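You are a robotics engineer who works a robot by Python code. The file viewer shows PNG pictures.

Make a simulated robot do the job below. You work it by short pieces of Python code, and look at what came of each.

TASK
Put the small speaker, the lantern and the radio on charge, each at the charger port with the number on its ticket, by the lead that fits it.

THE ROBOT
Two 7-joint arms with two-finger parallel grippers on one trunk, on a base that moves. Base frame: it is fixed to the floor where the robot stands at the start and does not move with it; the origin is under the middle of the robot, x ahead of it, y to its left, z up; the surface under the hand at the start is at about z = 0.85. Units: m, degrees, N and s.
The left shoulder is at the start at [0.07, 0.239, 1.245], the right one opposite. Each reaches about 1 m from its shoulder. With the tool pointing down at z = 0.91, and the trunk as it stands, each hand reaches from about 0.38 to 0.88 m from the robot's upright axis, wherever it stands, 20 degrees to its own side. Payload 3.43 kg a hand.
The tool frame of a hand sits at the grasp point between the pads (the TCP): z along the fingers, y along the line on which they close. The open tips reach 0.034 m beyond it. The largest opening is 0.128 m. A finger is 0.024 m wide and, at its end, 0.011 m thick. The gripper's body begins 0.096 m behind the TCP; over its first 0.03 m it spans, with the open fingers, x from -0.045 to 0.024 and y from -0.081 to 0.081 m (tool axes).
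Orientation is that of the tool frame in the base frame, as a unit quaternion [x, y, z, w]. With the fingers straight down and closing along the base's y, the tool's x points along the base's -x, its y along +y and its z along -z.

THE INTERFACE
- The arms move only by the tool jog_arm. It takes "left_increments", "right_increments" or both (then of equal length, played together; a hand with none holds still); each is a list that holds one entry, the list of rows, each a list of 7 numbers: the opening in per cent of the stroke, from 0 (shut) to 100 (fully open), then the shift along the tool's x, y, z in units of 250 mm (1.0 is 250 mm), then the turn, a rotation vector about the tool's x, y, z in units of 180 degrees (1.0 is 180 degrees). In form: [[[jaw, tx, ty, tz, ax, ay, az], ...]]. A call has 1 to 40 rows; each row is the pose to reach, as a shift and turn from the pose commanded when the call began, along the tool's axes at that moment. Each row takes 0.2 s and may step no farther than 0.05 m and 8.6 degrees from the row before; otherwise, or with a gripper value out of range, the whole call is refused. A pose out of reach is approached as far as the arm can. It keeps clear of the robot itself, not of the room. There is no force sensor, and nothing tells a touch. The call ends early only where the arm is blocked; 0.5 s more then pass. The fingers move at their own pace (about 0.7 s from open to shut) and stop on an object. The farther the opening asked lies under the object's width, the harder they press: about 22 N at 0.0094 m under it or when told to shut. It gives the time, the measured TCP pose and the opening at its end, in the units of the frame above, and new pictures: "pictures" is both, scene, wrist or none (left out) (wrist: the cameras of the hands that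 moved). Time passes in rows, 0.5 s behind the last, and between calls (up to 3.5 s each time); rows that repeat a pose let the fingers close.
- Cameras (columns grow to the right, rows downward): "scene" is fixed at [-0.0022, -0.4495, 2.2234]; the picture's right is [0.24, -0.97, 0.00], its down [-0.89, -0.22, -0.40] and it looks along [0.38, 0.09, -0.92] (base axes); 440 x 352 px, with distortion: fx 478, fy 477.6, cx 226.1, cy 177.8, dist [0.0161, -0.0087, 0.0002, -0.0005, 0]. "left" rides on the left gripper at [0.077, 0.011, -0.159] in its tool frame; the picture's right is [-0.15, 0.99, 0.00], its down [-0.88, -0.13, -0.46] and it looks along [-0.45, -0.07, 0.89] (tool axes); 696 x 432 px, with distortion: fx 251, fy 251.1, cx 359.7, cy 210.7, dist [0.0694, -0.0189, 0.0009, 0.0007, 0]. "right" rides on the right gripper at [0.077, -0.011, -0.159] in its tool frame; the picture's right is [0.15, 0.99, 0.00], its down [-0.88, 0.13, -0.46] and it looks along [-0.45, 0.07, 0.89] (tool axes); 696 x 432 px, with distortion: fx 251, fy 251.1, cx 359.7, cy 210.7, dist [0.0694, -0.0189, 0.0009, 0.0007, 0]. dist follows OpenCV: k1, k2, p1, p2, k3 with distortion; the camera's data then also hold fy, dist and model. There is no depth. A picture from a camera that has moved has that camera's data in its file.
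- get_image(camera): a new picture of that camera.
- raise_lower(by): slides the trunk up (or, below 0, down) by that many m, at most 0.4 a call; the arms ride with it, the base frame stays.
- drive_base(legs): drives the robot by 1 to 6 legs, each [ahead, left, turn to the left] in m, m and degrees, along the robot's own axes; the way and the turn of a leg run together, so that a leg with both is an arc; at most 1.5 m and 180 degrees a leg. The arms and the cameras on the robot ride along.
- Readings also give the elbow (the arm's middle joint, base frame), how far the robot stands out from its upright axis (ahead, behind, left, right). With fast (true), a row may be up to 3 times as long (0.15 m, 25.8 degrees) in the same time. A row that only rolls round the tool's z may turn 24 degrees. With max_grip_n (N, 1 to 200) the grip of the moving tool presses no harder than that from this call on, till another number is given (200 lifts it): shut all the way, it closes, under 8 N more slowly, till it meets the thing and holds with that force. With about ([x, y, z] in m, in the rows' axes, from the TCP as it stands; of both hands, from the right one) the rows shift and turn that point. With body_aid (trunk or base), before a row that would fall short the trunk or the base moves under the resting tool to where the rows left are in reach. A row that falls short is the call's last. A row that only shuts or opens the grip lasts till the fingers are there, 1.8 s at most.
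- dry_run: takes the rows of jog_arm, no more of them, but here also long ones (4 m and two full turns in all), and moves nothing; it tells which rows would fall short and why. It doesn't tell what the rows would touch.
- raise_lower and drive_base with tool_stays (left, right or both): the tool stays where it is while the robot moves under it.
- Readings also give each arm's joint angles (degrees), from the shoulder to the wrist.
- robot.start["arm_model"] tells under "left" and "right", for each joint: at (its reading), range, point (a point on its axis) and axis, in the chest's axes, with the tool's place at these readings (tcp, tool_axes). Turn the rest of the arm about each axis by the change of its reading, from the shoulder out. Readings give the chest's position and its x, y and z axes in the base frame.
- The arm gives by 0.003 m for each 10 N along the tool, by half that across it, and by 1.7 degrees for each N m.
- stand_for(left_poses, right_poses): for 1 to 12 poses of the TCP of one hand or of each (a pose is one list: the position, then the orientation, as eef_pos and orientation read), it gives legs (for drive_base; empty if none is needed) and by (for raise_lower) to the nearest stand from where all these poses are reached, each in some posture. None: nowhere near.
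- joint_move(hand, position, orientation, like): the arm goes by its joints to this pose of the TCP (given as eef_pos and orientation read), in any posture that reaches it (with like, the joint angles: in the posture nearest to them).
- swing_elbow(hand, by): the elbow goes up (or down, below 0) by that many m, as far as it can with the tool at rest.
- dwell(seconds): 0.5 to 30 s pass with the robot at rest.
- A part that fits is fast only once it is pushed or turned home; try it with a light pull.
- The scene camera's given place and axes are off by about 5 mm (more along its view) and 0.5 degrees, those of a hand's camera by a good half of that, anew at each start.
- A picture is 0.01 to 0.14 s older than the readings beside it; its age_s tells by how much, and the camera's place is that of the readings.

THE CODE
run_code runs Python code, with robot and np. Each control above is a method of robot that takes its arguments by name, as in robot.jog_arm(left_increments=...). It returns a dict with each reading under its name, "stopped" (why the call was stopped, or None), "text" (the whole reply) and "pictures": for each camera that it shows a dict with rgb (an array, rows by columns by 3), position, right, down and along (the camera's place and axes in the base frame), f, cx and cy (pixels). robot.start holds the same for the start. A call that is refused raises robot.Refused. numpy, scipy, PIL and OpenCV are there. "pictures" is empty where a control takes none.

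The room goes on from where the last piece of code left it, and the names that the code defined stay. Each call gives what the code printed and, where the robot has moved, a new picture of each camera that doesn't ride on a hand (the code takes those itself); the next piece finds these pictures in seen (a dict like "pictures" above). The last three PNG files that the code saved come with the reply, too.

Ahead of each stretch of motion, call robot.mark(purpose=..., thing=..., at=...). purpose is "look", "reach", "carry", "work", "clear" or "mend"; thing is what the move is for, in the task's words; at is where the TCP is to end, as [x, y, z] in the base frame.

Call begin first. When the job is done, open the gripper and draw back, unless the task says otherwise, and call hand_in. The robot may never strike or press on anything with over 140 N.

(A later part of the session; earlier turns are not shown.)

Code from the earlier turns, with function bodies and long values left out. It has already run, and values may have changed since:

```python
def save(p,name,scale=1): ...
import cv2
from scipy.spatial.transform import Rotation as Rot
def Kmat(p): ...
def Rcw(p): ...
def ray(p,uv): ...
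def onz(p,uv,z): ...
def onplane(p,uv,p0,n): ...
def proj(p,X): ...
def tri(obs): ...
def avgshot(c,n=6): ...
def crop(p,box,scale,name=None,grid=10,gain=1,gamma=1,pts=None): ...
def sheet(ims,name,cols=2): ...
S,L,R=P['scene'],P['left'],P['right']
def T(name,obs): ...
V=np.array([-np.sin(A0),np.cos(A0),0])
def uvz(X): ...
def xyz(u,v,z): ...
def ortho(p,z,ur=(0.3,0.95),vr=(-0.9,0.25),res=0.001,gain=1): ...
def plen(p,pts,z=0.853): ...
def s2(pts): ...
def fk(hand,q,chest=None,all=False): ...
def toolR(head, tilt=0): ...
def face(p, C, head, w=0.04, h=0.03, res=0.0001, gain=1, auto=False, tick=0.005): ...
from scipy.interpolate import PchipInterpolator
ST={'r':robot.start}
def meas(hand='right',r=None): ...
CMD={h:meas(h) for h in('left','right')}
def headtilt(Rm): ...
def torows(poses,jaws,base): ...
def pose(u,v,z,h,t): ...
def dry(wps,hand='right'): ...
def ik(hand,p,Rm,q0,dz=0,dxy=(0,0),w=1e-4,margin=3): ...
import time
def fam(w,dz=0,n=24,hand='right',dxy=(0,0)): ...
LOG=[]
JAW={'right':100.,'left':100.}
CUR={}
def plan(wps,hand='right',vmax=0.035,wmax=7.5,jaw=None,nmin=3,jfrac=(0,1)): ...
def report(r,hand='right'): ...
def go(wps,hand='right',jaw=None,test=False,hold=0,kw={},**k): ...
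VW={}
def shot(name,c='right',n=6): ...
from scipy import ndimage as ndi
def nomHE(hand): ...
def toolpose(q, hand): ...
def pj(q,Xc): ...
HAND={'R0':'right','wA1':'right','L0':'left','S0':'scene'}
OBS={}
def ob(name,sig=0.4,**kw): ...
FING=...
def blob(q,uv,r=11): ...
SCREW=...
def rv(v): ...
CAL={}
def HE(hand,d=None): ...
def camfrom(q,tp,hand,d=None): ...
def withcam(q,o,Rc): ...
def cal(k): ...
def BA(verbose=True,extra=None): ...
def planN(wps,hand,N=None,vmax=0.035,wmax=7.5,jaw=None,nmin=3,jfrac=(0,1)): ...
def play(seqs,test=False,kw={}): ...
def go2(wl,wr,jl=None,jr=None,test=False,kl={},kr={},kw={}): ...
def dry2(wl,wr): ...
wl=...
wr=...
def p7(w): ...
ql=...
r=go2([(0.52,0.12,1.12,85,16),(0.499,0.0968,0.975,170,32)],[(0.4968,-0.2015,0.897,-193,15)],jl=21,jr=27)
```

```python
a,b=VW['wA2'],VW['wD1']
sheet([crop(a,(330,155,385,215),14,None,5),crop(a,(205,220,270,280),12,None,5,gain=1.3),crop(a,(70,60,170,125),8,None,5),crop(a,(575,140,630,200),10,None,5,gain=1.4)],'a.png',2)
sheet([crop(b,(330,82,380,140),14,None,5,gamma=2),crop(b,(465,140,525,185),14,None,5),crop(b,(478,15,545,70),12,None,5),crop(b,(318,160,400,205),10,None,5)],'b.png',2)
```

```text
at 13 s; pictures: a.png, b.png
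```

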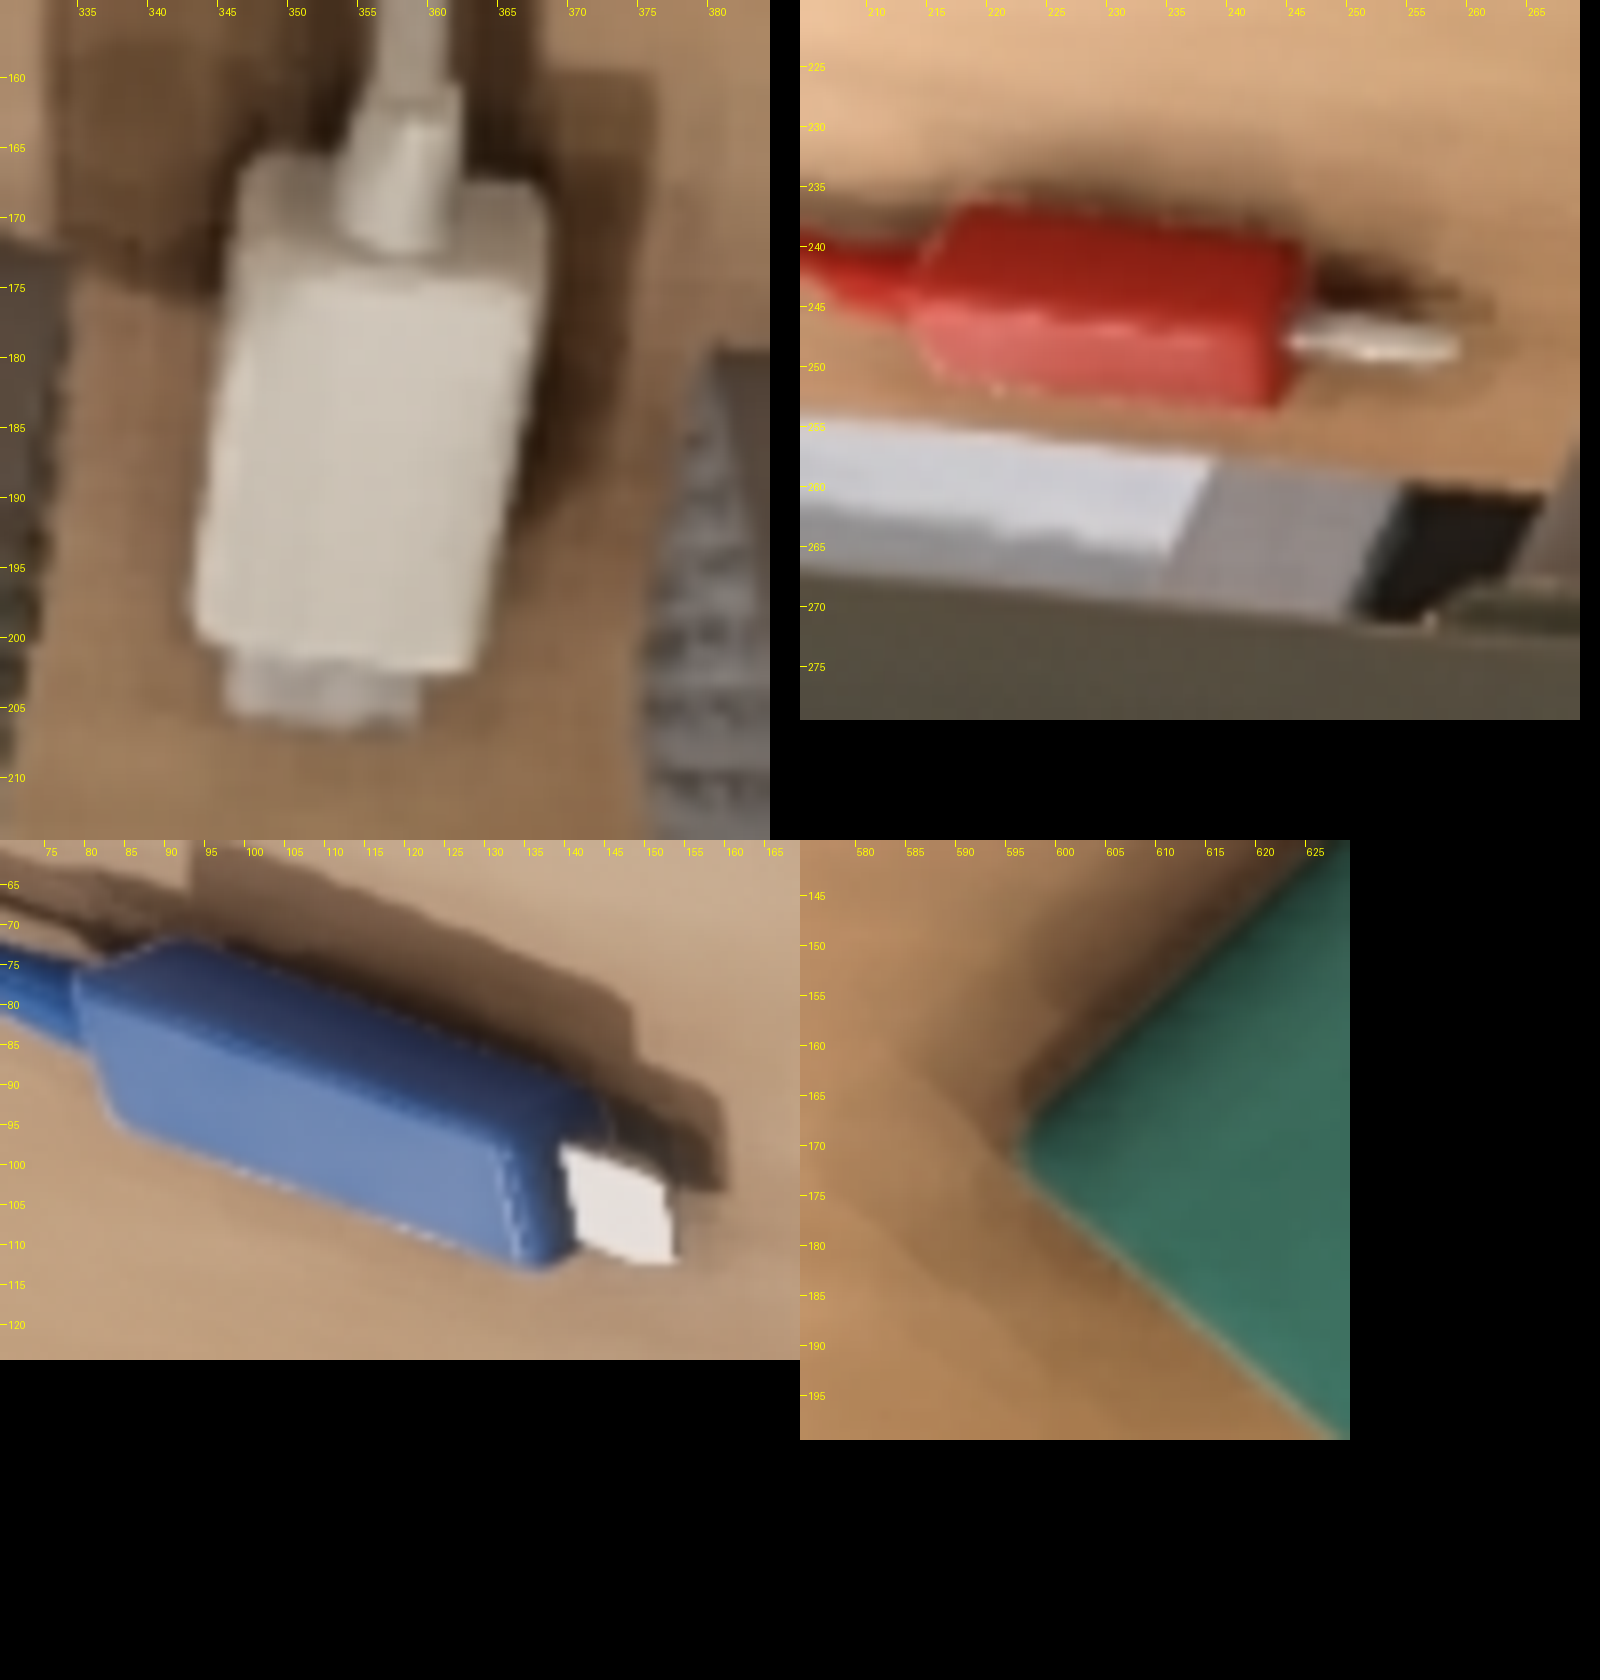

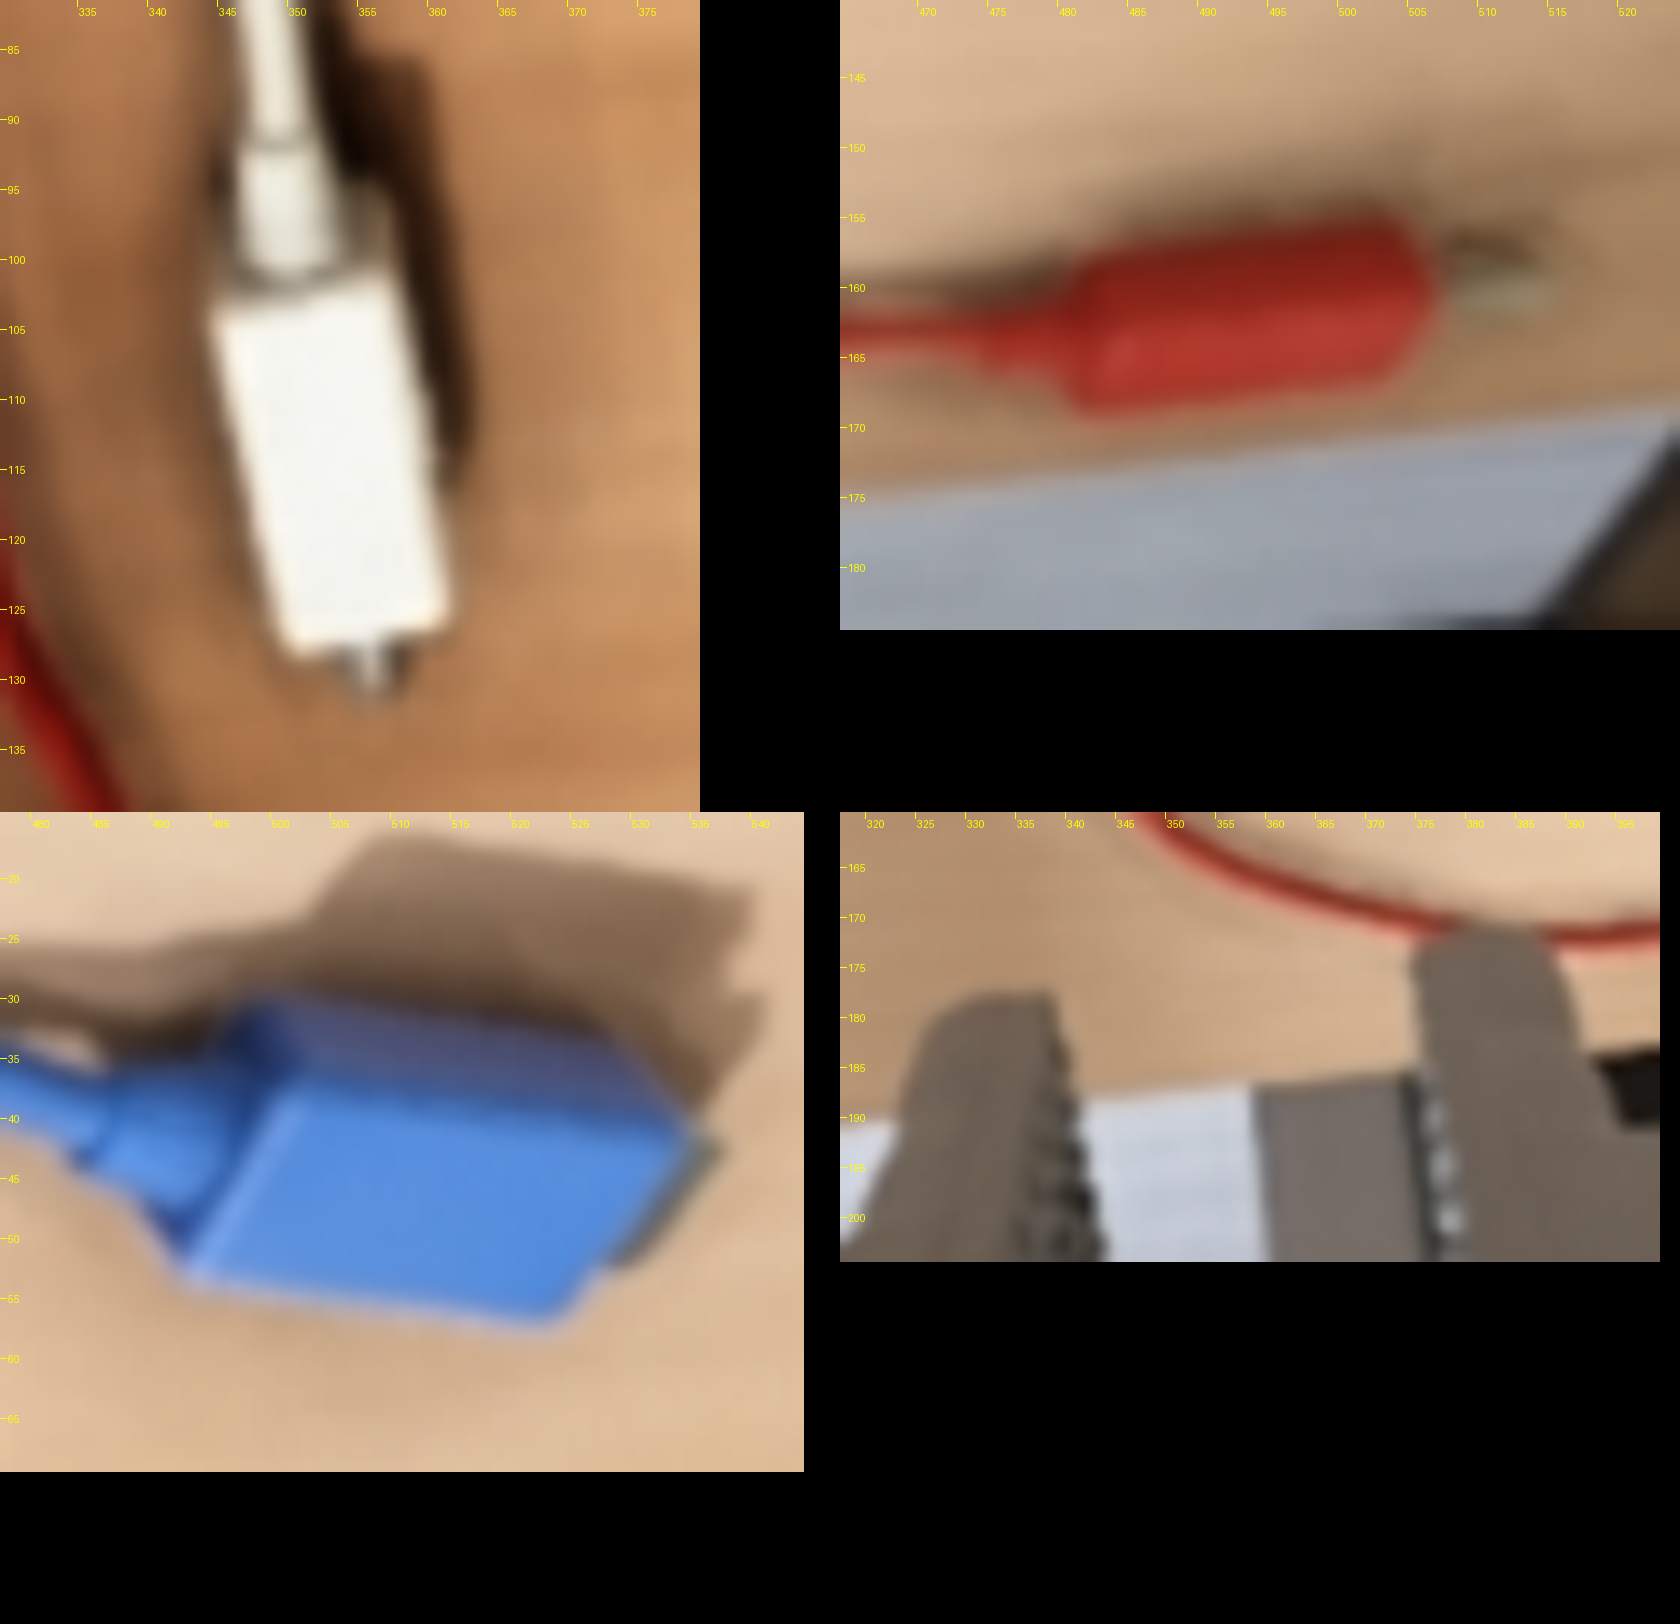

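```python
from PIL import ImageDraw
PAR={};PRI={}
def par(n,val,sd,force=False):
    if n in PAR and not force: return
    PAR[n]=np.atleast_1d(np.array(val,float)).copy(); PRI[n]=(PAR[n].copy(),np.broadcast_to(np.array(sd,float),PAR[n].shape).copy())
for h in('right','left'):
    par('he_'+h,np.zeros(6),[.003]*3+[.005]*3); PAR['he_'+h]=CAL[h].copy()
par('he_scene',np.zeros(6),[.007]*3+[.009]*3); PAR['he_scene']=CAL['scene'].copy()
par('geom',[0.0117,0.0337,0.0002,0.0227,-0.1047,0.0292,0.0532],[.002,.0004,.0004,.01,.01,.01,.01])
BASE={}
def addview(k,h,w=None):
    HAND[k]=h
    if h!='scene': BASE[k]=toolpose(VW[k],h); par('dp_'+k,np.zeros(6),[.0006]*3+[.001]*3)
for k,h in list(HAND.items()): addview(k,h)
def rod(v):
    return cv2.Rodrigues(np.array(v,float))[0]
NHE={h:nomHE(h) for h in('left','right')}
def TOOL(Pm,k): d=Pm['dp_'+k]; return BASE[k][0]+d[:3],rod(d[3:])@BASE[k][1]
def HEp(Pm,h): d=Pm['he_'+h]; return NHE[h][0]+d[:3],rod(d[3:])@NHE[h][1]
def CAM(Pm,k):
    h=HAND[k]
    if h=='scene': d=Pm['he_scene']; return np.array(VW[k]['position'])+d[:3],rod(d[3:])@Rcw(VW[k]).T
    t,Rt=TOOL(Pm,k); a,B=HEp(Pm,h); return t+Rt@a,Rt@B
def cal(k): return withcam(VW[k],*CAM(PAR,k))
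def Rz(a): c,s=np.cos(a),np.sin(a); return np.array([[c,-s,0],[s,c,0],[0,0,1.]])
# primitives in an object's frame: x = along the plug / into the face, y = left, z = up
def prim_pts(pr,ids,c):
    # ids: array of (edge, t); c: camera in the object frame. gives points, and whether each is on the outline
    typ=pr[0]; e=ids[:,0].astype(int); t=ids[:,1]; n=len(e); ar=np.arange(n)
    if typ=='box':
        _,C,H,r=pr; C=np.array(C,float); H=np.array(H,float)-r
        a=e//4; b=(a+1)%3; d=(a+2)%3; s1=np.where(e%4<2,1.,-1); s2=np.where(e%2==0,1.,-1)
        q=np.zeros((n,3)); q[ar,a]=t*H[a]; q[ar,b]=s1*H[b]; q[ar,d]=s2*H[d]; q+=C
        D=c-q; db=D[ar,b]; dd=D[ar,d]; nn=np.hypot(db,dd); nb=-dd/nn; nd=db/nn
        sg=np.sign(nb*s1+nd*s2); nb*=sg; nd*=sg; ok=(nb*s1>=0)&(nd*s2>=0)
        q[ar,b]+=r*nb; q[ar,d]+=r*nd; return q,ok
    if typ=='cyl':
        _,C,hl,r=pr; q=np.zeros((n,3))+C; D=c-np.array(C); nn=np.hypot(D[1],D[2]); ph=np.arctan2(D[2],D[1])
        side=e<2; ang=np.where(side,ph+np.where(e==0,1,-1)*np.pi/2,ph+t*1.0+(np.pi if D[0]>hl else 0))
        q[:,0]+=np.where(side,t*hl,hl); q[:,1]+=r*np.cos(ang); q[:,2]+=r*np.sin(ang); return q,np.ones(n,bool)
    if typ=='rect':
        _,C,hw,hh=pr; q=np.zeros((n,3))+C; s=np.where(e%2==0,1.,-1)
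        q[:,1]+=np.where(e<2,s*hw,t*hw); q[:,2]+=np.where(e<2,t*hh,s*hh); return q,np.full(n,c[0]<C[0])
    if typ=='circ':
        _,C,r=pr; q=np.zeros((n,3))+C; q[:,1]+=r*np.cos(t*np.pi); q[:,2]+=r*np.sin(t*np.pi); return q,np.full(n,c[0]<C[0])
    if typ=='line':
        _,A,B=pr; return np.array(A)+np.outer((t+1)/2,np.array(B)-np.array(A)),np.ones(n,bool)
NE={'box':12,'cyl':3,'rect':4,'circ':1,'line':1}
def hitbox(c,q,C,H):
    d=q-c; d=np.where(np.abs(d)<1e-9,1e-9,d); t1=(np.array(C)-H-c)/d; t2=(np.array(C)+H-c)/d
    tn=np.minimum(t1,t2).max(1); tf=np.maximum(t1,t2).min(1); L_=np.linalg.norm(d,axis=1)
    return (tn<tf)&(tn<1-0.0008/L_)&(tf>0)
def handboxes(w):
    o=[([0,0,-0.125],[0.027,0.1,0.029])]
    for s in(-1,1):
        o+=[([0,s*(w/2+.006),0.017],[0.0125,.0063,0.0175]),([0,s*(w/2+.0095),-0.02],[0.0125,.0098,0.022]),([0,s*(w/2+.013),-0.07],[0.0135,.0133,0.03])]
    return o
OBJ={}   # name -> function(Pm,view) -> origin, R, {prim name: prim}
EDG={}   # (view,obj) -> {prim: (ids, measured px, normals, sigma)}
USE={}
def measure(k,on,rng_=2.0,step=1.5,gmin=3,skip=None,occ=()):
    if skip is None: skip=USE.get((k,on),((),()))[0]; occ=occ or USE.get((k,on),((),()))[1]
    USE[k,on]=(skip,occ)
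    q=VW[k]; o,Rc=CAM(PAR,k); O,Ro,prs=OBJ[on](PAR,k); c=Ro.T@(o-O); img=np.asarray(q['rgb'],np.float32); out={}
    px=lambda X: pj(q,(O+X@Ro.T-o)@Rc)
    for pn,pr in prs.items():
        if pn in skip or pn.startswith('_'): continue
        ids=[]
        for e in range(NE[pr[0]]):
            if (pn,e) in skip: continue
            X,ok=prim_pts(pr,np.array([[e,t] for t in np.linspace(-1,1,9)]),c)
            if not ok[4] or ((O+X@Ro.T-o)@Rc)[:,2].min()<0.02: continue
            ln=np.linalg.norm(np.diff(px(X),axis=0),axis=1).sum(); m=0 if pr[0]=='circ' else min(0.6,2*1.2/max(ln,1e-3))
            if ln<2.2: continue
            ids+=[[e,t] for t in np.linspace(-1+m,1-m,int(np.clip(ln/step,2,24)),endpoint=pr[0]!='circ')]
        if not ids: continue
        ids=np.array(ids); X,ok=prim_pts(pr,ids,c); X2,_=prim_pts(pr,ids+[0,0.01],c); p=px(X); tg=px(X2)-p; tg/=np.linalg.norm(tg,axis=1)[:,None]; nr=np.c_[-tg[:,1],tg[:,0]]
        ok&=(p[:,0]>4)&(p[:,0]<img.shape[1]-5)&(p[:,1]>4)&(p[:,1]<img.shape[0]-5)
        Xw=O+X@Ro.T; dep=((Xw-o)@Rc)[:,2]
        for sh in (-1.3,0,1.3):
            Xs=Xw+sh*(dep/q['f'])[:,None]*(nr[:,:1]*Rc[:,0]+nr[:,1:]*Rc[:,1])
            for o2 in (on,)+tuple(occ):
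                O2,R2,pr2=OBJ[o2](PAR,k)
                for n2,b in pr2.items():
                    if (o2,n2)==(on,pn) or b[0] not in('box','cyl') or (o2==on and pr[0] in('rect','circ','line')): continue
                    H=np.array(b[2]) if b[0]=='box' else np.array([b[2],b[3]*.9,b[3]*.9])
                    ok&=~hitbox(R2.T@(o-O2),(Xs-O2)@R2,b[1],H)
            if HAND[k]!='scene':
                t,Rt=TOOL(PAR,k)
                for C,H in handboxes(q['w']): ok&=~hitbox(Rt.T@(o-t),(Xs-t)@Rt,C,np.array(H))
        ss=np.arange(-rng_-.75,rng_+.76,.25); prof=0
        for a in(-.7,0,.7):
            G=(p[:,None]+ss[None,:,None]*nr[:,None]+a*tg[:,None]).astype(np.float32); prof=prof+np.stack([ndi.map_coordinates(q['spl'][ch],[G[...,1],G[...,0]],order=3,prefilter=False) for ch in range(3)],-1)/3
        g=np.linalg.norm(prof[:,4:]-prof[:,:-4],axis=2); sm=ss[2:-2]
        pk=(g[:,1:-1]>=g[:,:-2])&(g[:,1:-1]>=g[:,2:]); sc=g[:,1:-1]*pk*np.exp(-.5*(sm[1:-1]/rng_)**2); i=sc.argmax(1)+1; ar=np.arange(len(i))
        gm,g0,gp=g[ar,i-1],g[ar,i],g[ar,i+1]; off=sm[i]+.25*.5*(gm-gp)/np.minimum(gm-2*g0+gp,-1e-6); ok&=(sc.max(1)>0)&(g0>gmin)
        if ok.sum(): out[pn]=(ids[ok],(p+off[:,None]*nr)[ok],nr[ok],np.hypot(0.3,6/g0[ok]))
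    EDG[k,on]=out
def eres(Pm,k,on,raw=False):
    q=VW[k]; o,Rc=CAM(Pm,k); O,Ro,prs=OBJ[on](Pm,k); c=Ro.T@(o-O); rs=[np.zeros(0)]
    for pn,(ids,m,nr,sg) in EDG[k,on].items():
        p=pj(q,(O+prim_pts(prs[pn],ids,c)[0]@Ro.T-o)@Rc); e=((p-m)*nr).sum(1); rs.append(e if raw else e/sg)
    return np.concatenate(rs)
def handres(Pm,h):
    a,zt,dy,sx,sz,y1,y2=Pm['geom']; t,Rc=HEp(Pm,h)
    r1=[(pj(R,(np.array([s1*a,s2_*(w/2+dy),zt])-t)@Rc)-uv)/0.35 for hh,w,s1,s2_,uv in FING if hh==h]
    r2=[(pj(R,(np.array([sx,y,sz])-t)@Rc)-uv)/0.4 for y,uv in zip([-y2,-y1,y1,y2],SCREW[h])]
    return np.ravel(r1+r2)
def ptres(Pm,n):
    return np.ravel([(pj(VW[k],(Pm['pt_'+n]-CAM(Pm,k)[0])@CAM(Pm,k)[1])-uv)/sg for k,(uv,sg) in OBS[n].items()])
class Spy(dict):
    def __getitem__(s,k): s.used.add(k); return dict.__getitem__(s,k)
EXTRA={}; COV={}
def solve(iters=6,verbose=False):
    for n in OBS:
        if len(OBS[n])>1: par('pt_'+n,tri([(cal(k),o[0]) for k,o in OBS[n].items()])[0],1.0)
    terms=[(lambda Pm,a=a: eres(Pm,*a)) for a in EDG]+[(lambda Pm,h=h: handres(Pm,h)) for h in('left','right')]+[(lambda Pm,n=n: ptres(Pm,n)) for n in OBS if len(OBS[n])>1]+list(EXTRA.values())
    names=list(PAR); ix={}; n=0
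    for k in names: ix[k]=np.arange(n,n+len(PAR[k])); n+=len(PAR[k])
    for it in range(iters):
        Hs=np.zeros((n,n)); g=np.zeros(n); cost=0; cnt=0
        for k in names:
            m,sd=PRI[k]; Hs[ix[k],ix[k]]+=1/sd**2; g[ix[k]]+=(PAR[k]-m)/sd**2
        for f in terms:
            sp=Spy(PAR); sp.used=set(); r=np.atleast_1d(f(sp))
            if not len(r): continue
            J=[];I=[]
            for k in sp.used:
                for j in range(len(PAR[k])):
                    if PRI[k][1][j]<2e-6: continue
                    old=PAR[k][j]; PAR[k][j]=old+1e-6; J.append((np.atleast_1d(f(PAR))-r)/1e-6); PAR[k][j]=old; I.append(ix[k][j])
            J=np.array(J).T; w=1/(1+(r/1.5)**2); Hs[np.ix_(I,I)]+=J.T@(J*w[:,None]); g[I]+=J.T@(w*r); cost+=(w*r*r).sum(); cnt+=len(r)
        dx=-np.linalg.solve(Hs,g)
        for k in names: PAR[k]+=dx[ix[k]]
        if np.abs(dx).max()<2e-5: break
    COV['C']=np.linalg.inv(Hs); COV['ix']=ix
    if verbose: print('cost',round(cost,1),'n',cnt,'iters',it+1)
def show(*ns):
    for k in ns: print(k,np.round(PAR[k]*1e3,2),'sd',np.round(np.sqrt(np.diag(COV['C'])[COV['ix'][k]])*1e3,2))
def unc(f):
    sp=Spy(PAR); sp.used=set(); r=np.atleast_1d(f(sp)); J=[];I=[]
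    for k in sp.used:
        for j in range(len(PAR[k])):
            old=PAR[k][j]; PAR[k][j]=old+1e-6; J.append((np.atleast_1d(f(PAR))-r)/1e-6); PAR[k][j]=old; I.append(COV['ix'][k][j])
    J=np.array(J).T; return r,np.sqrt(np.diag(J@COV['C'][np.ix_(I,I)]@J.T))
def fit(pairs,rngs=(3,2,1.3),**kw):
    for rg in rngs:
        for a in pairs: measure(*a,rng_=rg,**kw)
        solve(4)
    solve(4,True); print({a:(len(e),round(float(np.median(np.abs(e))),2)) for a in pairs for e in [eres(PAR,*a,raw=True)] if len(e)})
def overlay(k,ons,box=None,scale=10,size=520,**kw):
    q=VW[k]; o,Rc=CAM(PAR,k); L_=[]; M=[]
    for on in ons:
        O,Ro,prs=OBJ[on](PAR,k); c=Ro.T@(o-O)
        for pn,pr in prs.items():
            if pn.startswith('_'): continue
            for e in range(NE[pr[0]]):
                X,ok=prim_pts(pr,np.array([[e,t] for t in np.linspace(-1,1,17)]),c)
                if ok[8] and ((O+X@Ro.T-o)@Rc)[:,2].min()>0.02: L_.append(pj(q,(O+X@Ro.T-o)@Rc))
        M+=[v[1] for v in EDG.get((k,on),{}).values()]
    if box is None:
        A=np.concatenate(L_); cx,cy=(A.min(0)+A.max(0))/2; hw=int((A.max(0)-A.min(0)).max()/2+6); box=(int(cx)-hw,int(cy)-hw,int(cx)+hw,int(cy)+hw); scale=max(1,size//(2*hw))
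    im=crop(q,box,scale,None,10,**kw); d=ImageDraw.Draw(im); T_=lambda A:(A-np.array(box[:2])+.5)*scale
    for l in L_: d.line([tuple(a) for a in T_(l)],fill=(0,255,0))
    for m in M:
        for x,y in T_(m): d.ellipse([x-1.5,y-1.5,x+1.5,y+1.5],fill=(255,0,255))
    d.text((20,im.height-14),k,fill=(255,255,255)); return im
def prep(k,w=None):
    q=VW[k]; q['spl']=[ndi.spline_filter(np.asarray(q['rgb'],float)[...,c],3) for c in range(3)]
    if w is not None: q['w']=w
for k,w in [('R0',.128),('L0',.128),('S0',0),('wA1',.0512),('wA2',.0346),('wD1',.027)]: prep(k,w)
par('ztab',0.848,0.01); par('bev',0.0012,0.0005)
# plug dims: body length, width, height, tip length, tip width, tip height; frame at the middle of the body's front face
par('dA',[.030,.018,.011,.010,.012,.0045],[.003,.002,.002,.003,.001,.0005]); par('dC',[.030,.013,.011,.007,.0083,.0026],[.003,.002,.002,.002,.001,.0005])
par('dB',[.030,.012,.012,.010,.0055,.0055],[.003,.002,.002,.002,.0005,1e-6]); par('dJ',[.030,.012,.012,.014,.0035,.0035],[.003,.002,.002,.002,.0005,1e-6])
def plugprims(Pm,kind):
    l,w,h,tl,tw,th=Pm['d'+kind]; pr={'body':('box',[-l/2,0,0],[l/2,w/2,h/2],Pm['bev'][0])}
    pr['tip']=('box',[tl/2-.0005,0,0],[tl/2+.0005,tw/2,th/2],0.0003 if kind=='A' else 0.0006) if kind in'AC' else ('cyl',np.array([tl/2,0,0]),tl/2,tw/2)
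    pr['_relief']=('box',[-l-.02,0,-0.001],[.02,.0036,.0045],0); return pr
def lying(name,kind,u,v,head):
    a=np.radians(head); par('p_'+name,[u,v,a],[.01,.01,.2],True)
    def f(Pm,k):
        u,v,a=Pm['p_'+name]; return xyz(u,v,Pm['ztab'][0]+Pm['d'+kind][2]/2),Rz(a),plugprims(Pm,kind)
    OBJ[name]=f
lying('wA','A',0.470,-0.2011,167); lying('wD','B',0.466,0.0945,170); lying('rD','J',0.3805,-0.0963,256); lying('bD','C',0.524,-0.051,242)
for n in ['wA_tipL','wA_tipR','wA_FL','wA_BL','bD_tipc','wA_topc','bD_topc','wD_topc','rD_topc']: OBS.pop(n,None)
ob('spk_BFL',wA2=(595.5,171.5),sig=.8)
pairs=[(k,o) for k,os_ in {'R0':['wA','wD','rD','bD'],'L0':['wA','wD','rD','bD'],'wA1':['wA','wD','rD','bD'],'wA2':['wA','rD','bD'],'wD1':['wD','rD','bD']}.items() for o in os_]
t=time.time(); fit(pairs,(3,2.5,2,1.5)); print(time.time()-t)
show('he_right','he_left','ztab','bev','dA','dB','dC','dJ','p_wA','p_wD','p_rD','p_bD',*['dp_'+k for k in BASE])
sheet([overlay(k,[o],size=400) for k,o in pairs if k not in('R0','L0')]+[overlay('R0',['wA'],size=400),overlay('L0',['wD'],size=400)],'a.png',4)
```

```text
cost 305.9 n 963 iters 2
{('R0', 'wA'): (37, 0.13), ('R0', 'wD'): (35, 0.13), ('R0', 'rD'): (39, 0.23), ('R0', 'bD'): (25, 0.16), ('L0', 'wA'): (40, 0.07), ('L0', 'wD'): (31, 0.07), ('L0', 'rD'): (32, 0.17), ('L0', 'bD'): (25, 0.2), ('wA1', 'wA'): (59, 0.09), ('wA1', 'wD'): (68, 0.08), ('wA1', 'rD'): (49, 0.18), ('wA1', 'bD'): (73, 0.18), ('wA2', 'wA'): (69, 0.11), ('wA2', 'rD'): (43, 0.2), ('wA2', 'bD'): (92, 0.23), ('wD1', 'wD'): (48, 0.11), ('wD1', 'rD'): (45, 0.15), ('wD1', 'bD'): (63, 0.13)}
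10.224493741989136
he_right [ 0.53  2.42  3.6  -0.9  -4.06 -4.97] sd [0.34 0.18 0.59 0.73 1.08 0.98]
he_left [-1.14 -0.24  2.42 -5.41  1.   -1.12] sd [0.35 0.22 0.58 0.91 1.18 1.  ]
ztab [848.8] sd [0.66]
bev [1.51] sd [0.26]
dA [30.48 17.99 10.97  8.03 12.25  3.8 ] sd [0.23 0.08 0.4  0.21 0.18 0.38]
dB [30.13 13.05 11.4   8.89  4.12  5.5 ] sd [0.21 0.11 0.29 0.23 0.17 0.  ]
dC [29.73 12.66 11.69  6.08  8.06  2.44] sd [0.2  0.13 0.21 0.18 0.24 0.39]
dJ [29.48 12.73 11.28 13.98  3.06  3.5 ] sd [0.27 0.17 0.27 2.   0.15 0.  ]
p_wA [ 469.83 -200.77 2922.49] sd [0.43 0.32 3.02]
p_wD [ 466.02   94.56 2971.49] sd [0.46 0.37 3.92]
p_rD [ 380.45  -95.7  4471.91] sd [0.42 0.35 4.19]
p_bD [ 523.99  -50.51 4225.32] sd [0.39 0.32 2.71]
dp_R0 [ 0.46  0.53 -0.24  0.11 -0.48  0.13] sd [0.49 0.44 0.44 0.85 0.94 0.75]
dp_wA1 [-0.24 -0.4   0.13  0.25  0.   -0.13] sd [0.36 0.33 0.36 0.82 0.85 0.71]
dp_L0 [-0.24  0.39  0.37  0.33  0.12 -0.76] sd [0.5  0.49 0.48 0.87 0.93 0.81]
dp_wA2 [ 0.13 -0.46  0.12  0.21 -0.17 -0.04] sd [0.34 0.32 0.37 0.87 0.82 0.76]
dp_wD1 [-0.11 -0.07 -0.36 -0.1  -0.11  0.15] sd [0.42 0.41 0.39 0.9  0.89 0.85]
at 13 s; pictures: a.png
```

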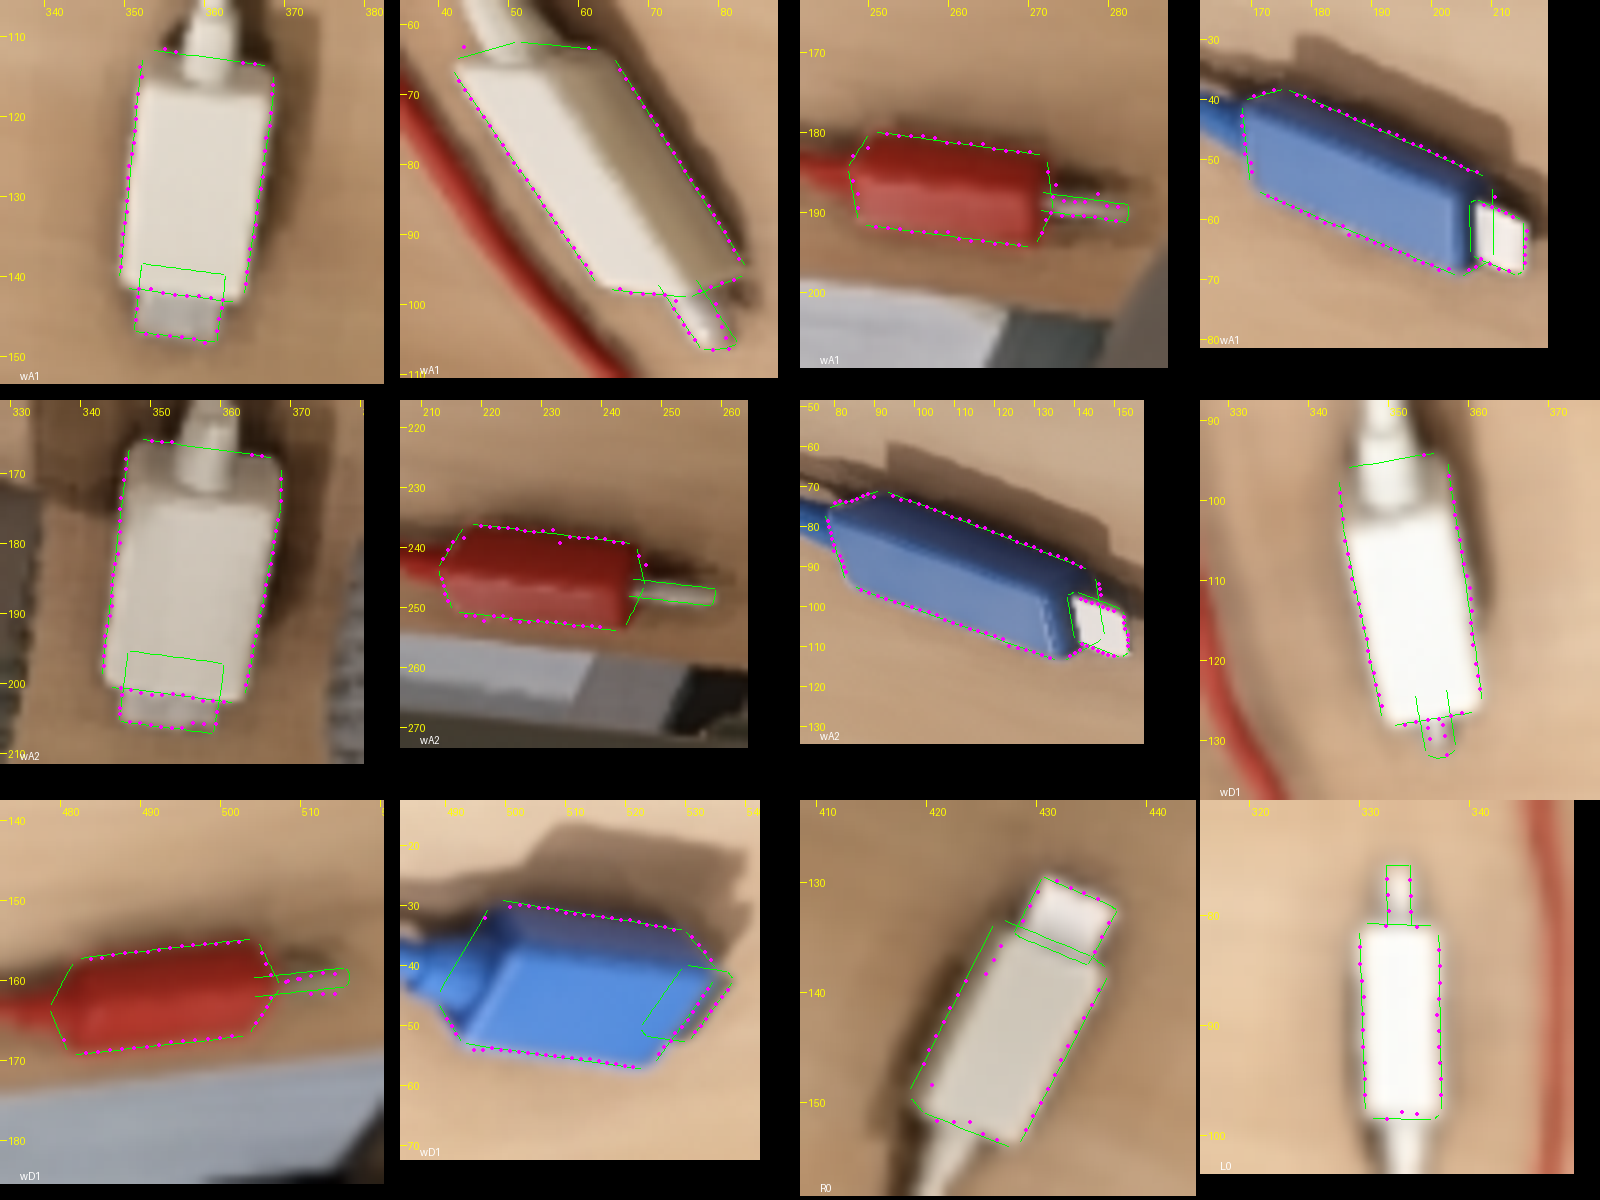

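```python
def actual(k):
    t,Rt=TOOL(PAR,k); h,tl,ro=headtilt(Rt); return np.r_[uvz(t),h,tl,ro]
def offs(k):
    # actual minus commanded, at the view k
    a=actual(k); t,Rt=VW[k]['cmd']; h,tl,_=headtilt(Rt); d=a[:5]-np.r_[uvz(t),h,tl]; d[3]=(d[3]+180)%360-180; return d
for k in('wA1','wA2','wD1'): print(k,actual(k),offs(k))
b=cal('wD1')
g=np.asarray(b['rgb'],float); red=(g[...,0]-g[...,1]>80)&(g[...,1]<110)
for y in range(85,145,8):
    xs=np.nonzero(red[y,300:360])[0]+300; print(y,uvz(onz(b,(xs.mean(),y),0.851)))
```

```text
wA1 [  0.4912  -0.2023   0.9957 166.0059  14.896    0.1109] [-0.0008  0.0017  0.0007  0.0059 -0.104 ]
wA2 [  0.4964  -0.2005   0.8963 166.7499  15.1642  -0.0432] [-0.0004  0.001  -0.0007 -0.2501  0.1642]
wD1 [  0.4977   0.0987   0.9756 169.7923  32.15     0.042 ] [-0.0013  0.0019  0.0006 -0.2077  0.15  ]
85 [0.5094 0.1227 0.851 ]
93 [0.5018 0.1232 0.851 ]
101 [0.4936 0.1238 0.851 ]
109 [0.4849 0.1235 0.851 ]
117 [0.4755 0.1231 0.851 ]
125 [0.4654 0.1222 0.851 ]
133 [0.4544 0.1197 0.851 ]
141 [0.4425 0.1169 0.851 ]
at 13 s; pictures: none, as the robot has not moved
```

```python
r=go2([(0.5003,0.0951,0.8855,170.4,32)],[(0.4973,-0.2012,0.8866,-192.5,15)],jl=18,jr=24,kl=dict(vmax=0.022))
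def snap(k,h):
    q=shot(k,h); prep(k,ST['r'][h+'_grip_width'] if h!='scene' else 0); addview(k,h); return q
snap('wA3','right'); snap('wD2','left')
pairs=[('wA3','wA'),('wA3','rD'),('wA3','bD'),('wD2','wD'),('wD2','rD'),('wD2','bD')]
for a in EDG:
    if a[1] in('wD','rD'): measure(*a,rng_=1.3,skip=(('tip',0),('tip',1)))
for a in pairs:
    if a[1] in('wD','rD'): USE[a]=((('tip',0),('tip',1)),())
for n,i,v in(('dB',4,0.0055),('dJ',4,0.0035)): PAR[n][i]=v; PRI[n][0][i]=v; PRI[n][1][i]=1e-6
fit(pairs)
show('he_right','he_left','ztab','dA','dB','dC','dJ','p_wA','p_wD')
def intool(Pm,k,on):
    t,Rt=TOOL(Pm,k); O,Ro,_=OBJ[on](Pm,k); return Rt.T@(O-t)
for k,on in(('wA3','wA'),('wD2','wD')): print(k,actual(k),offs(k),unc(lambda Pm:intool(Pm,k,on)))
sheet([overlay('wA3',['wA'],(320,150,390,220),10),overlay('wD2',['wD'],(325,150,395,220),10)],'a.png')
```

```text
t=15.3 stopped None | meas uvz [0.5    0.0958 0.8851] head/tilt/roll [170.34  32.03   0.03] | cmd [  0.5003   0.0951   0.8855 170.4     32.    ] | grip 0.0241 | q [93.4, 1.3, -122.0, 76.4, -49.8, 78.1, 50.8] elbow [0.498, 0.2213, 1.249] chest z 1.2422
t=15.3 stopped None | meas uvz [ 0.4958 -0.1988  0.8868] head/tilt/roll [167.38  14.68   0.  ] | cmd [   0.4973   -0.2012    0.8866 -192.5      15.    ] | grip 0.0307 | q [-60.5, 140.0, 22.2, 120.4, -70.9, 43.0, 64.0] elbow [0.3774, -0.5044, 1.3837] chest z 1.2422
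cost 385.1 n 1228 iters 4
{('wA3', 'wA'): (68, 0.1), ('wA3', 'rD'): (23, 0.16), ('wA3', 'bD'): (90, 0.21), ('wD2', 'wD'): (45, 0.21), ('wD2', 'rD'): (39, 0.23), ('wD2', 'bD'): (67, 0.09)}
he_right [ 0.51  2.45  3.74 -0.9  -4.32 -4.7 ] sd [0.3  0.17 0.56 0.71 0.94 0.93]
he_left [-1.27 -0.22  2.54 -5.38  1.7  -0.74] sd [0.3  0.22 0.55 0.87 0.97 0.94]
ztab [848.67] sd [0.56]
dA [30.52 18.05 11.5   7.89 12.27  3.66] sd [0.22 0.06 0.35 0.21 0.16 0.36]
dB [30.31 13.1  11.81  8.47  5.5   5.5 ] sd [0.2  0.08 0.24 0.21 0.   0.  ]
dC [29.84 12.79 12.    5.69  8.37  3.1 ] sd [0.16 0.12 0.17 0.16 0.25 0.36]
dJ [29.66 12.72 11.85 13.24  3.5   3.5 ] sd [0.24 0.16 0.21 0.44 0.   0.  ]
p_wA [ 469.63 -200.88 2923.19] sd [0.4  0.27 2.56]
p_wD [ 465.9    94.25 2973.54] sd [0.43 0.31 3.91]
wA3 [  0.4969  -0.1995   0.8866 167.3465  14.6644  -0.0446] [-0.0004  0.0017 -0.     -0.1535 -0.3356] (array([-0.0182,  0.0007,  0.038 ]), array([0.0003, 0.0001, 0.0006]))
wD2 [  0.4989   0.0964   0.8854 170.3152  31.9201   0.0216] [-0.0014  0.0013 -0.0001 -0.0848 -0.0799] (array([-0.0117, -0.0003,  0.0437]), array([0.0002, 0.0001, 0.0006]))
at 15 s; pictures: scene, a.png
```

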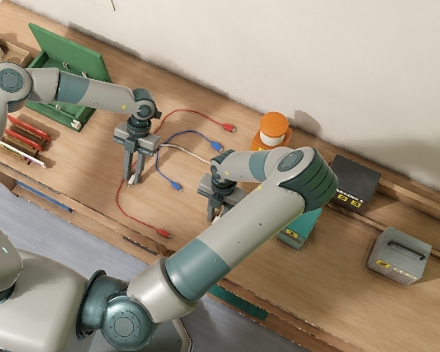

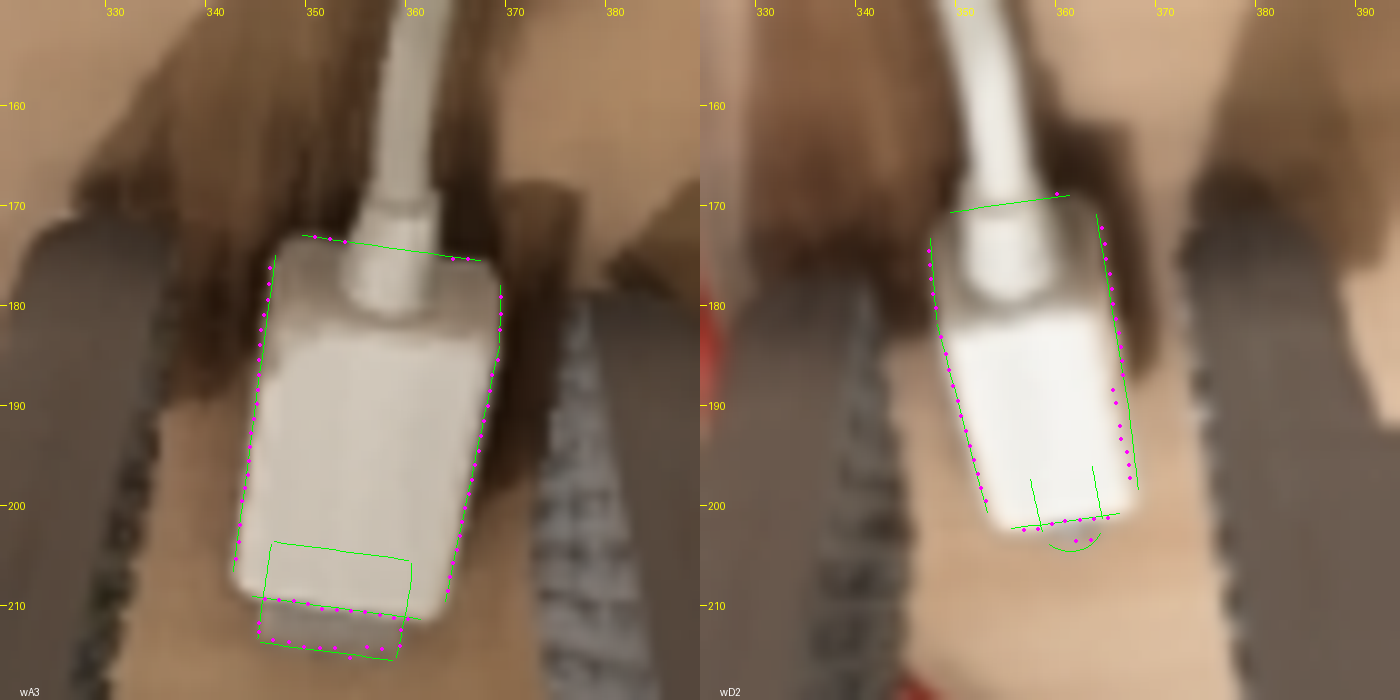

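```python
def grip(**js):
    r=robot.jog_arm(**{h+'_increments':[[[float(j),0,0,0,0,0,0]]] for h,j in js.items()}); ST['r']=r; LOG.append(r)
    for h,j in js.items(): JAW[h]=float(j); report(r,h)
    return r
r=grip(left=0,right=0)
snap('wA4','right'); snap('wD3','left')
sheet([overlay('wA4',['wA'],(320,150,390,220),10),overlay('wD3',['wD'],(325,150,395,220),10),crop(VW['wA4'],(320,150,390,220),10),crop(VW['wD3'],(325,150,395,220),10)],'a.png')
```

```text
t=15.9 stopped None | meas uvz [0.5    0.0958 0.8851] head/tilt/roll [170.34  32.03   0.03] | cmd [  0.5003   0.0951   0.8855 170.4     32.    ] | grip 0.0118 | q [93.4, 1.3, -122.0, 76.3, -49.8, 78.2, 50.8] elbow [0.4983, 0.2213, 1.2538] chest z 1.2421
t=15.9 stopped None | meas uvz [ 0.4958 -0.1988  0.8867] head/tilt/roll [167.37  14.8   -0.1 ] | cmd [   0.4973   -0.2012    0.8866 -192.5      15.    ] | grip 0.0171 | q [-60.5, 139.9, 22.2, 120.3, -70.8, 43.1, 63.8] elbow [0.3768, -0.5077, 1.3818] chest z 1.2421
at 16 s; pictures: scene, a.png
```

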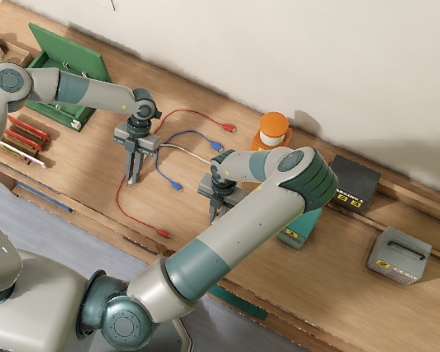

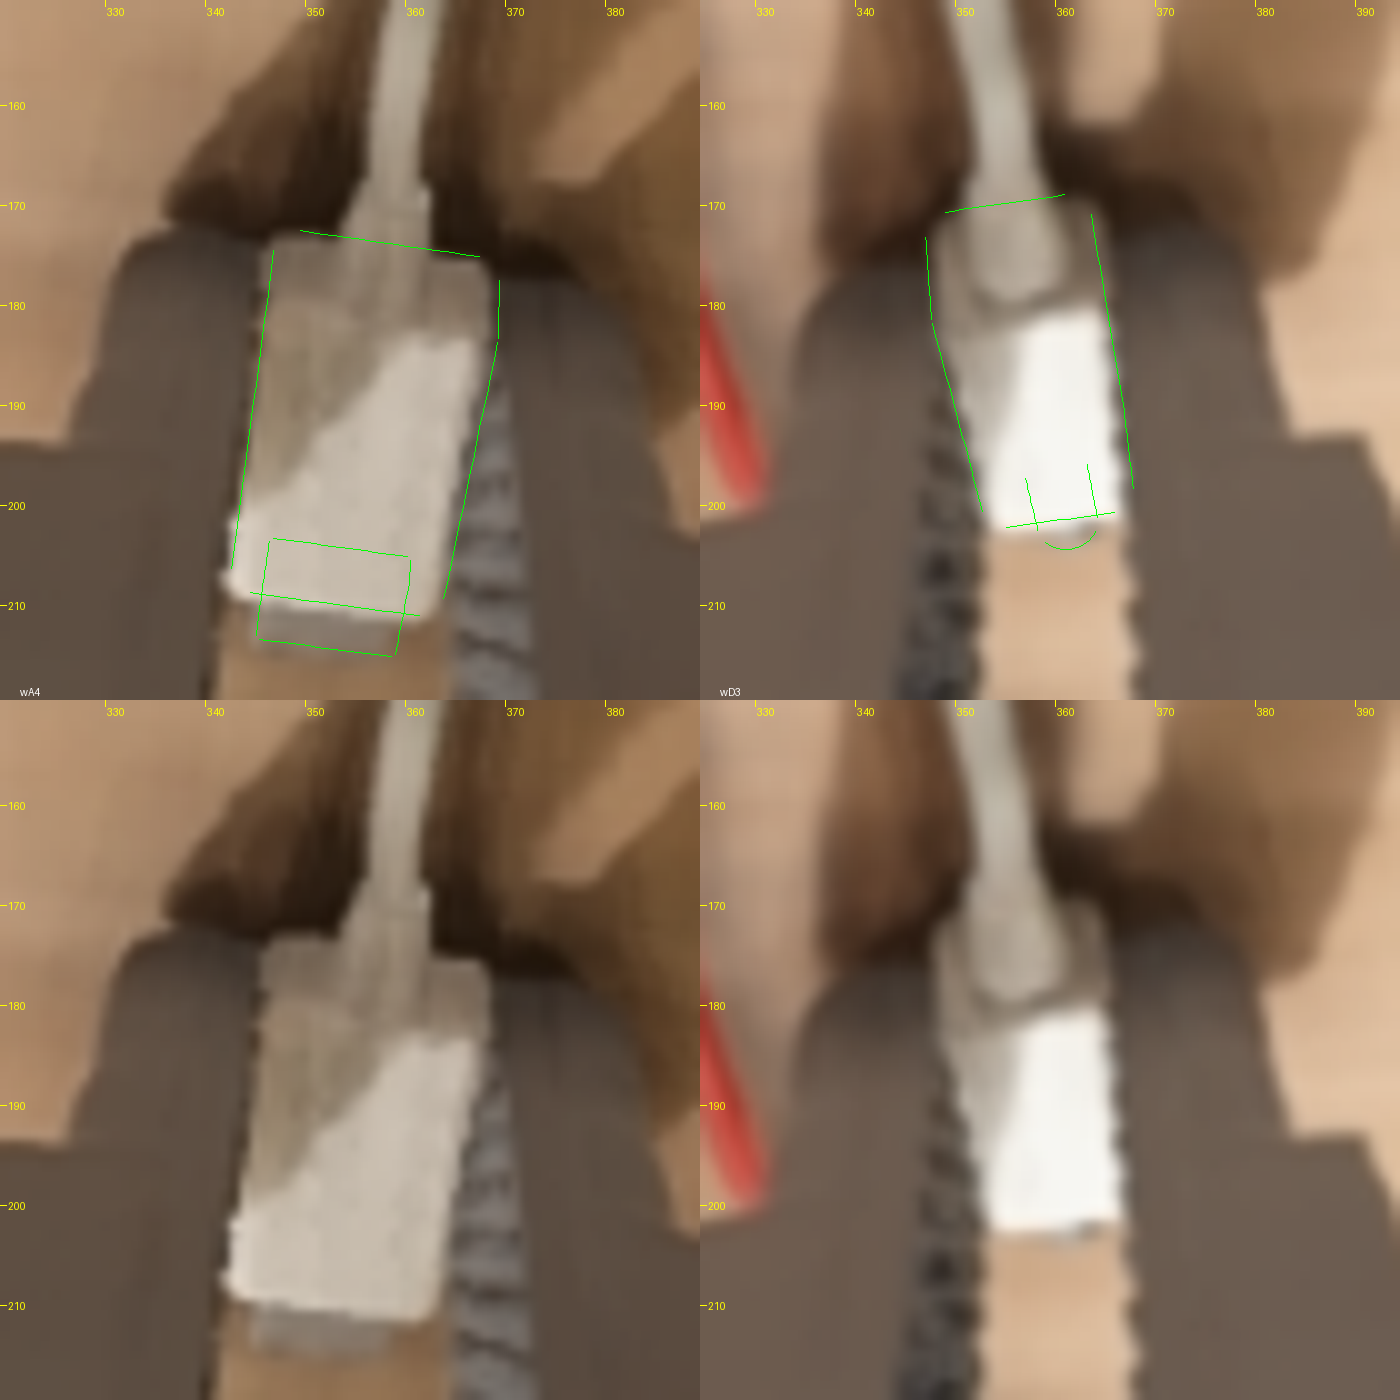

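```python
robot.mark(purpose='carry',thing='white lead, to port 3 and the lantern',at=list(xyz(0.655,-0.542,0.93)))
wr=[(0.503,-0.208,0.95,-187,15),(0.56,-0.28,1.03,-152,15),(0.64,-0.36,1.04,-113,15),(0.665,-0.41,1.04,-100,15)]
wl=[(0.504,0.094,0.95,165,32),(0.53,0.085,1.03,130,32),(0.575,0.03,1.055,70,32),(0.605,-0.06,1.04,15,32)]
r=go2(wl,wr)
if r:
    snap('c1R','right'); snap('c1L','left'); save(VW['c1R'],'a.png',2); save(VW['c1L'],'b.png',2); save(avgshot('scene',3),'c.png',3)
```

```text
t=21.6 stopped None | meas uvz [ 0.6038 -0.0596  1.0412] head/tilt/roll [14.81 32.07 -0.07] | cmd [ 0.605 -0.06   1.04  15.    32.   ] | grip 0.0118 | q [110.3, -17.6, -110.9, 87.2, -97.8, 79.5, -59.5] elbow [0.4476, 0.0807, 1.373] chest z 1.2443
t=21.6 stopped None | meas uvz [ 0.6642 -0.4102  1.0404] head/tilt/roll [-99.89  15.24   0.1 ] | cmd [   0.665   -0.41     1.04  -100.      15.   ] | grip 0.0171 | q [-43.1, 122.0, 25.9, 100.4, -82.8, 74.8, -50.9] elbow [0.2581, -0.5936, 1.4001] chest z 1.2443
at 22 s; pictures: scene, a.png, b.png, c.png
```

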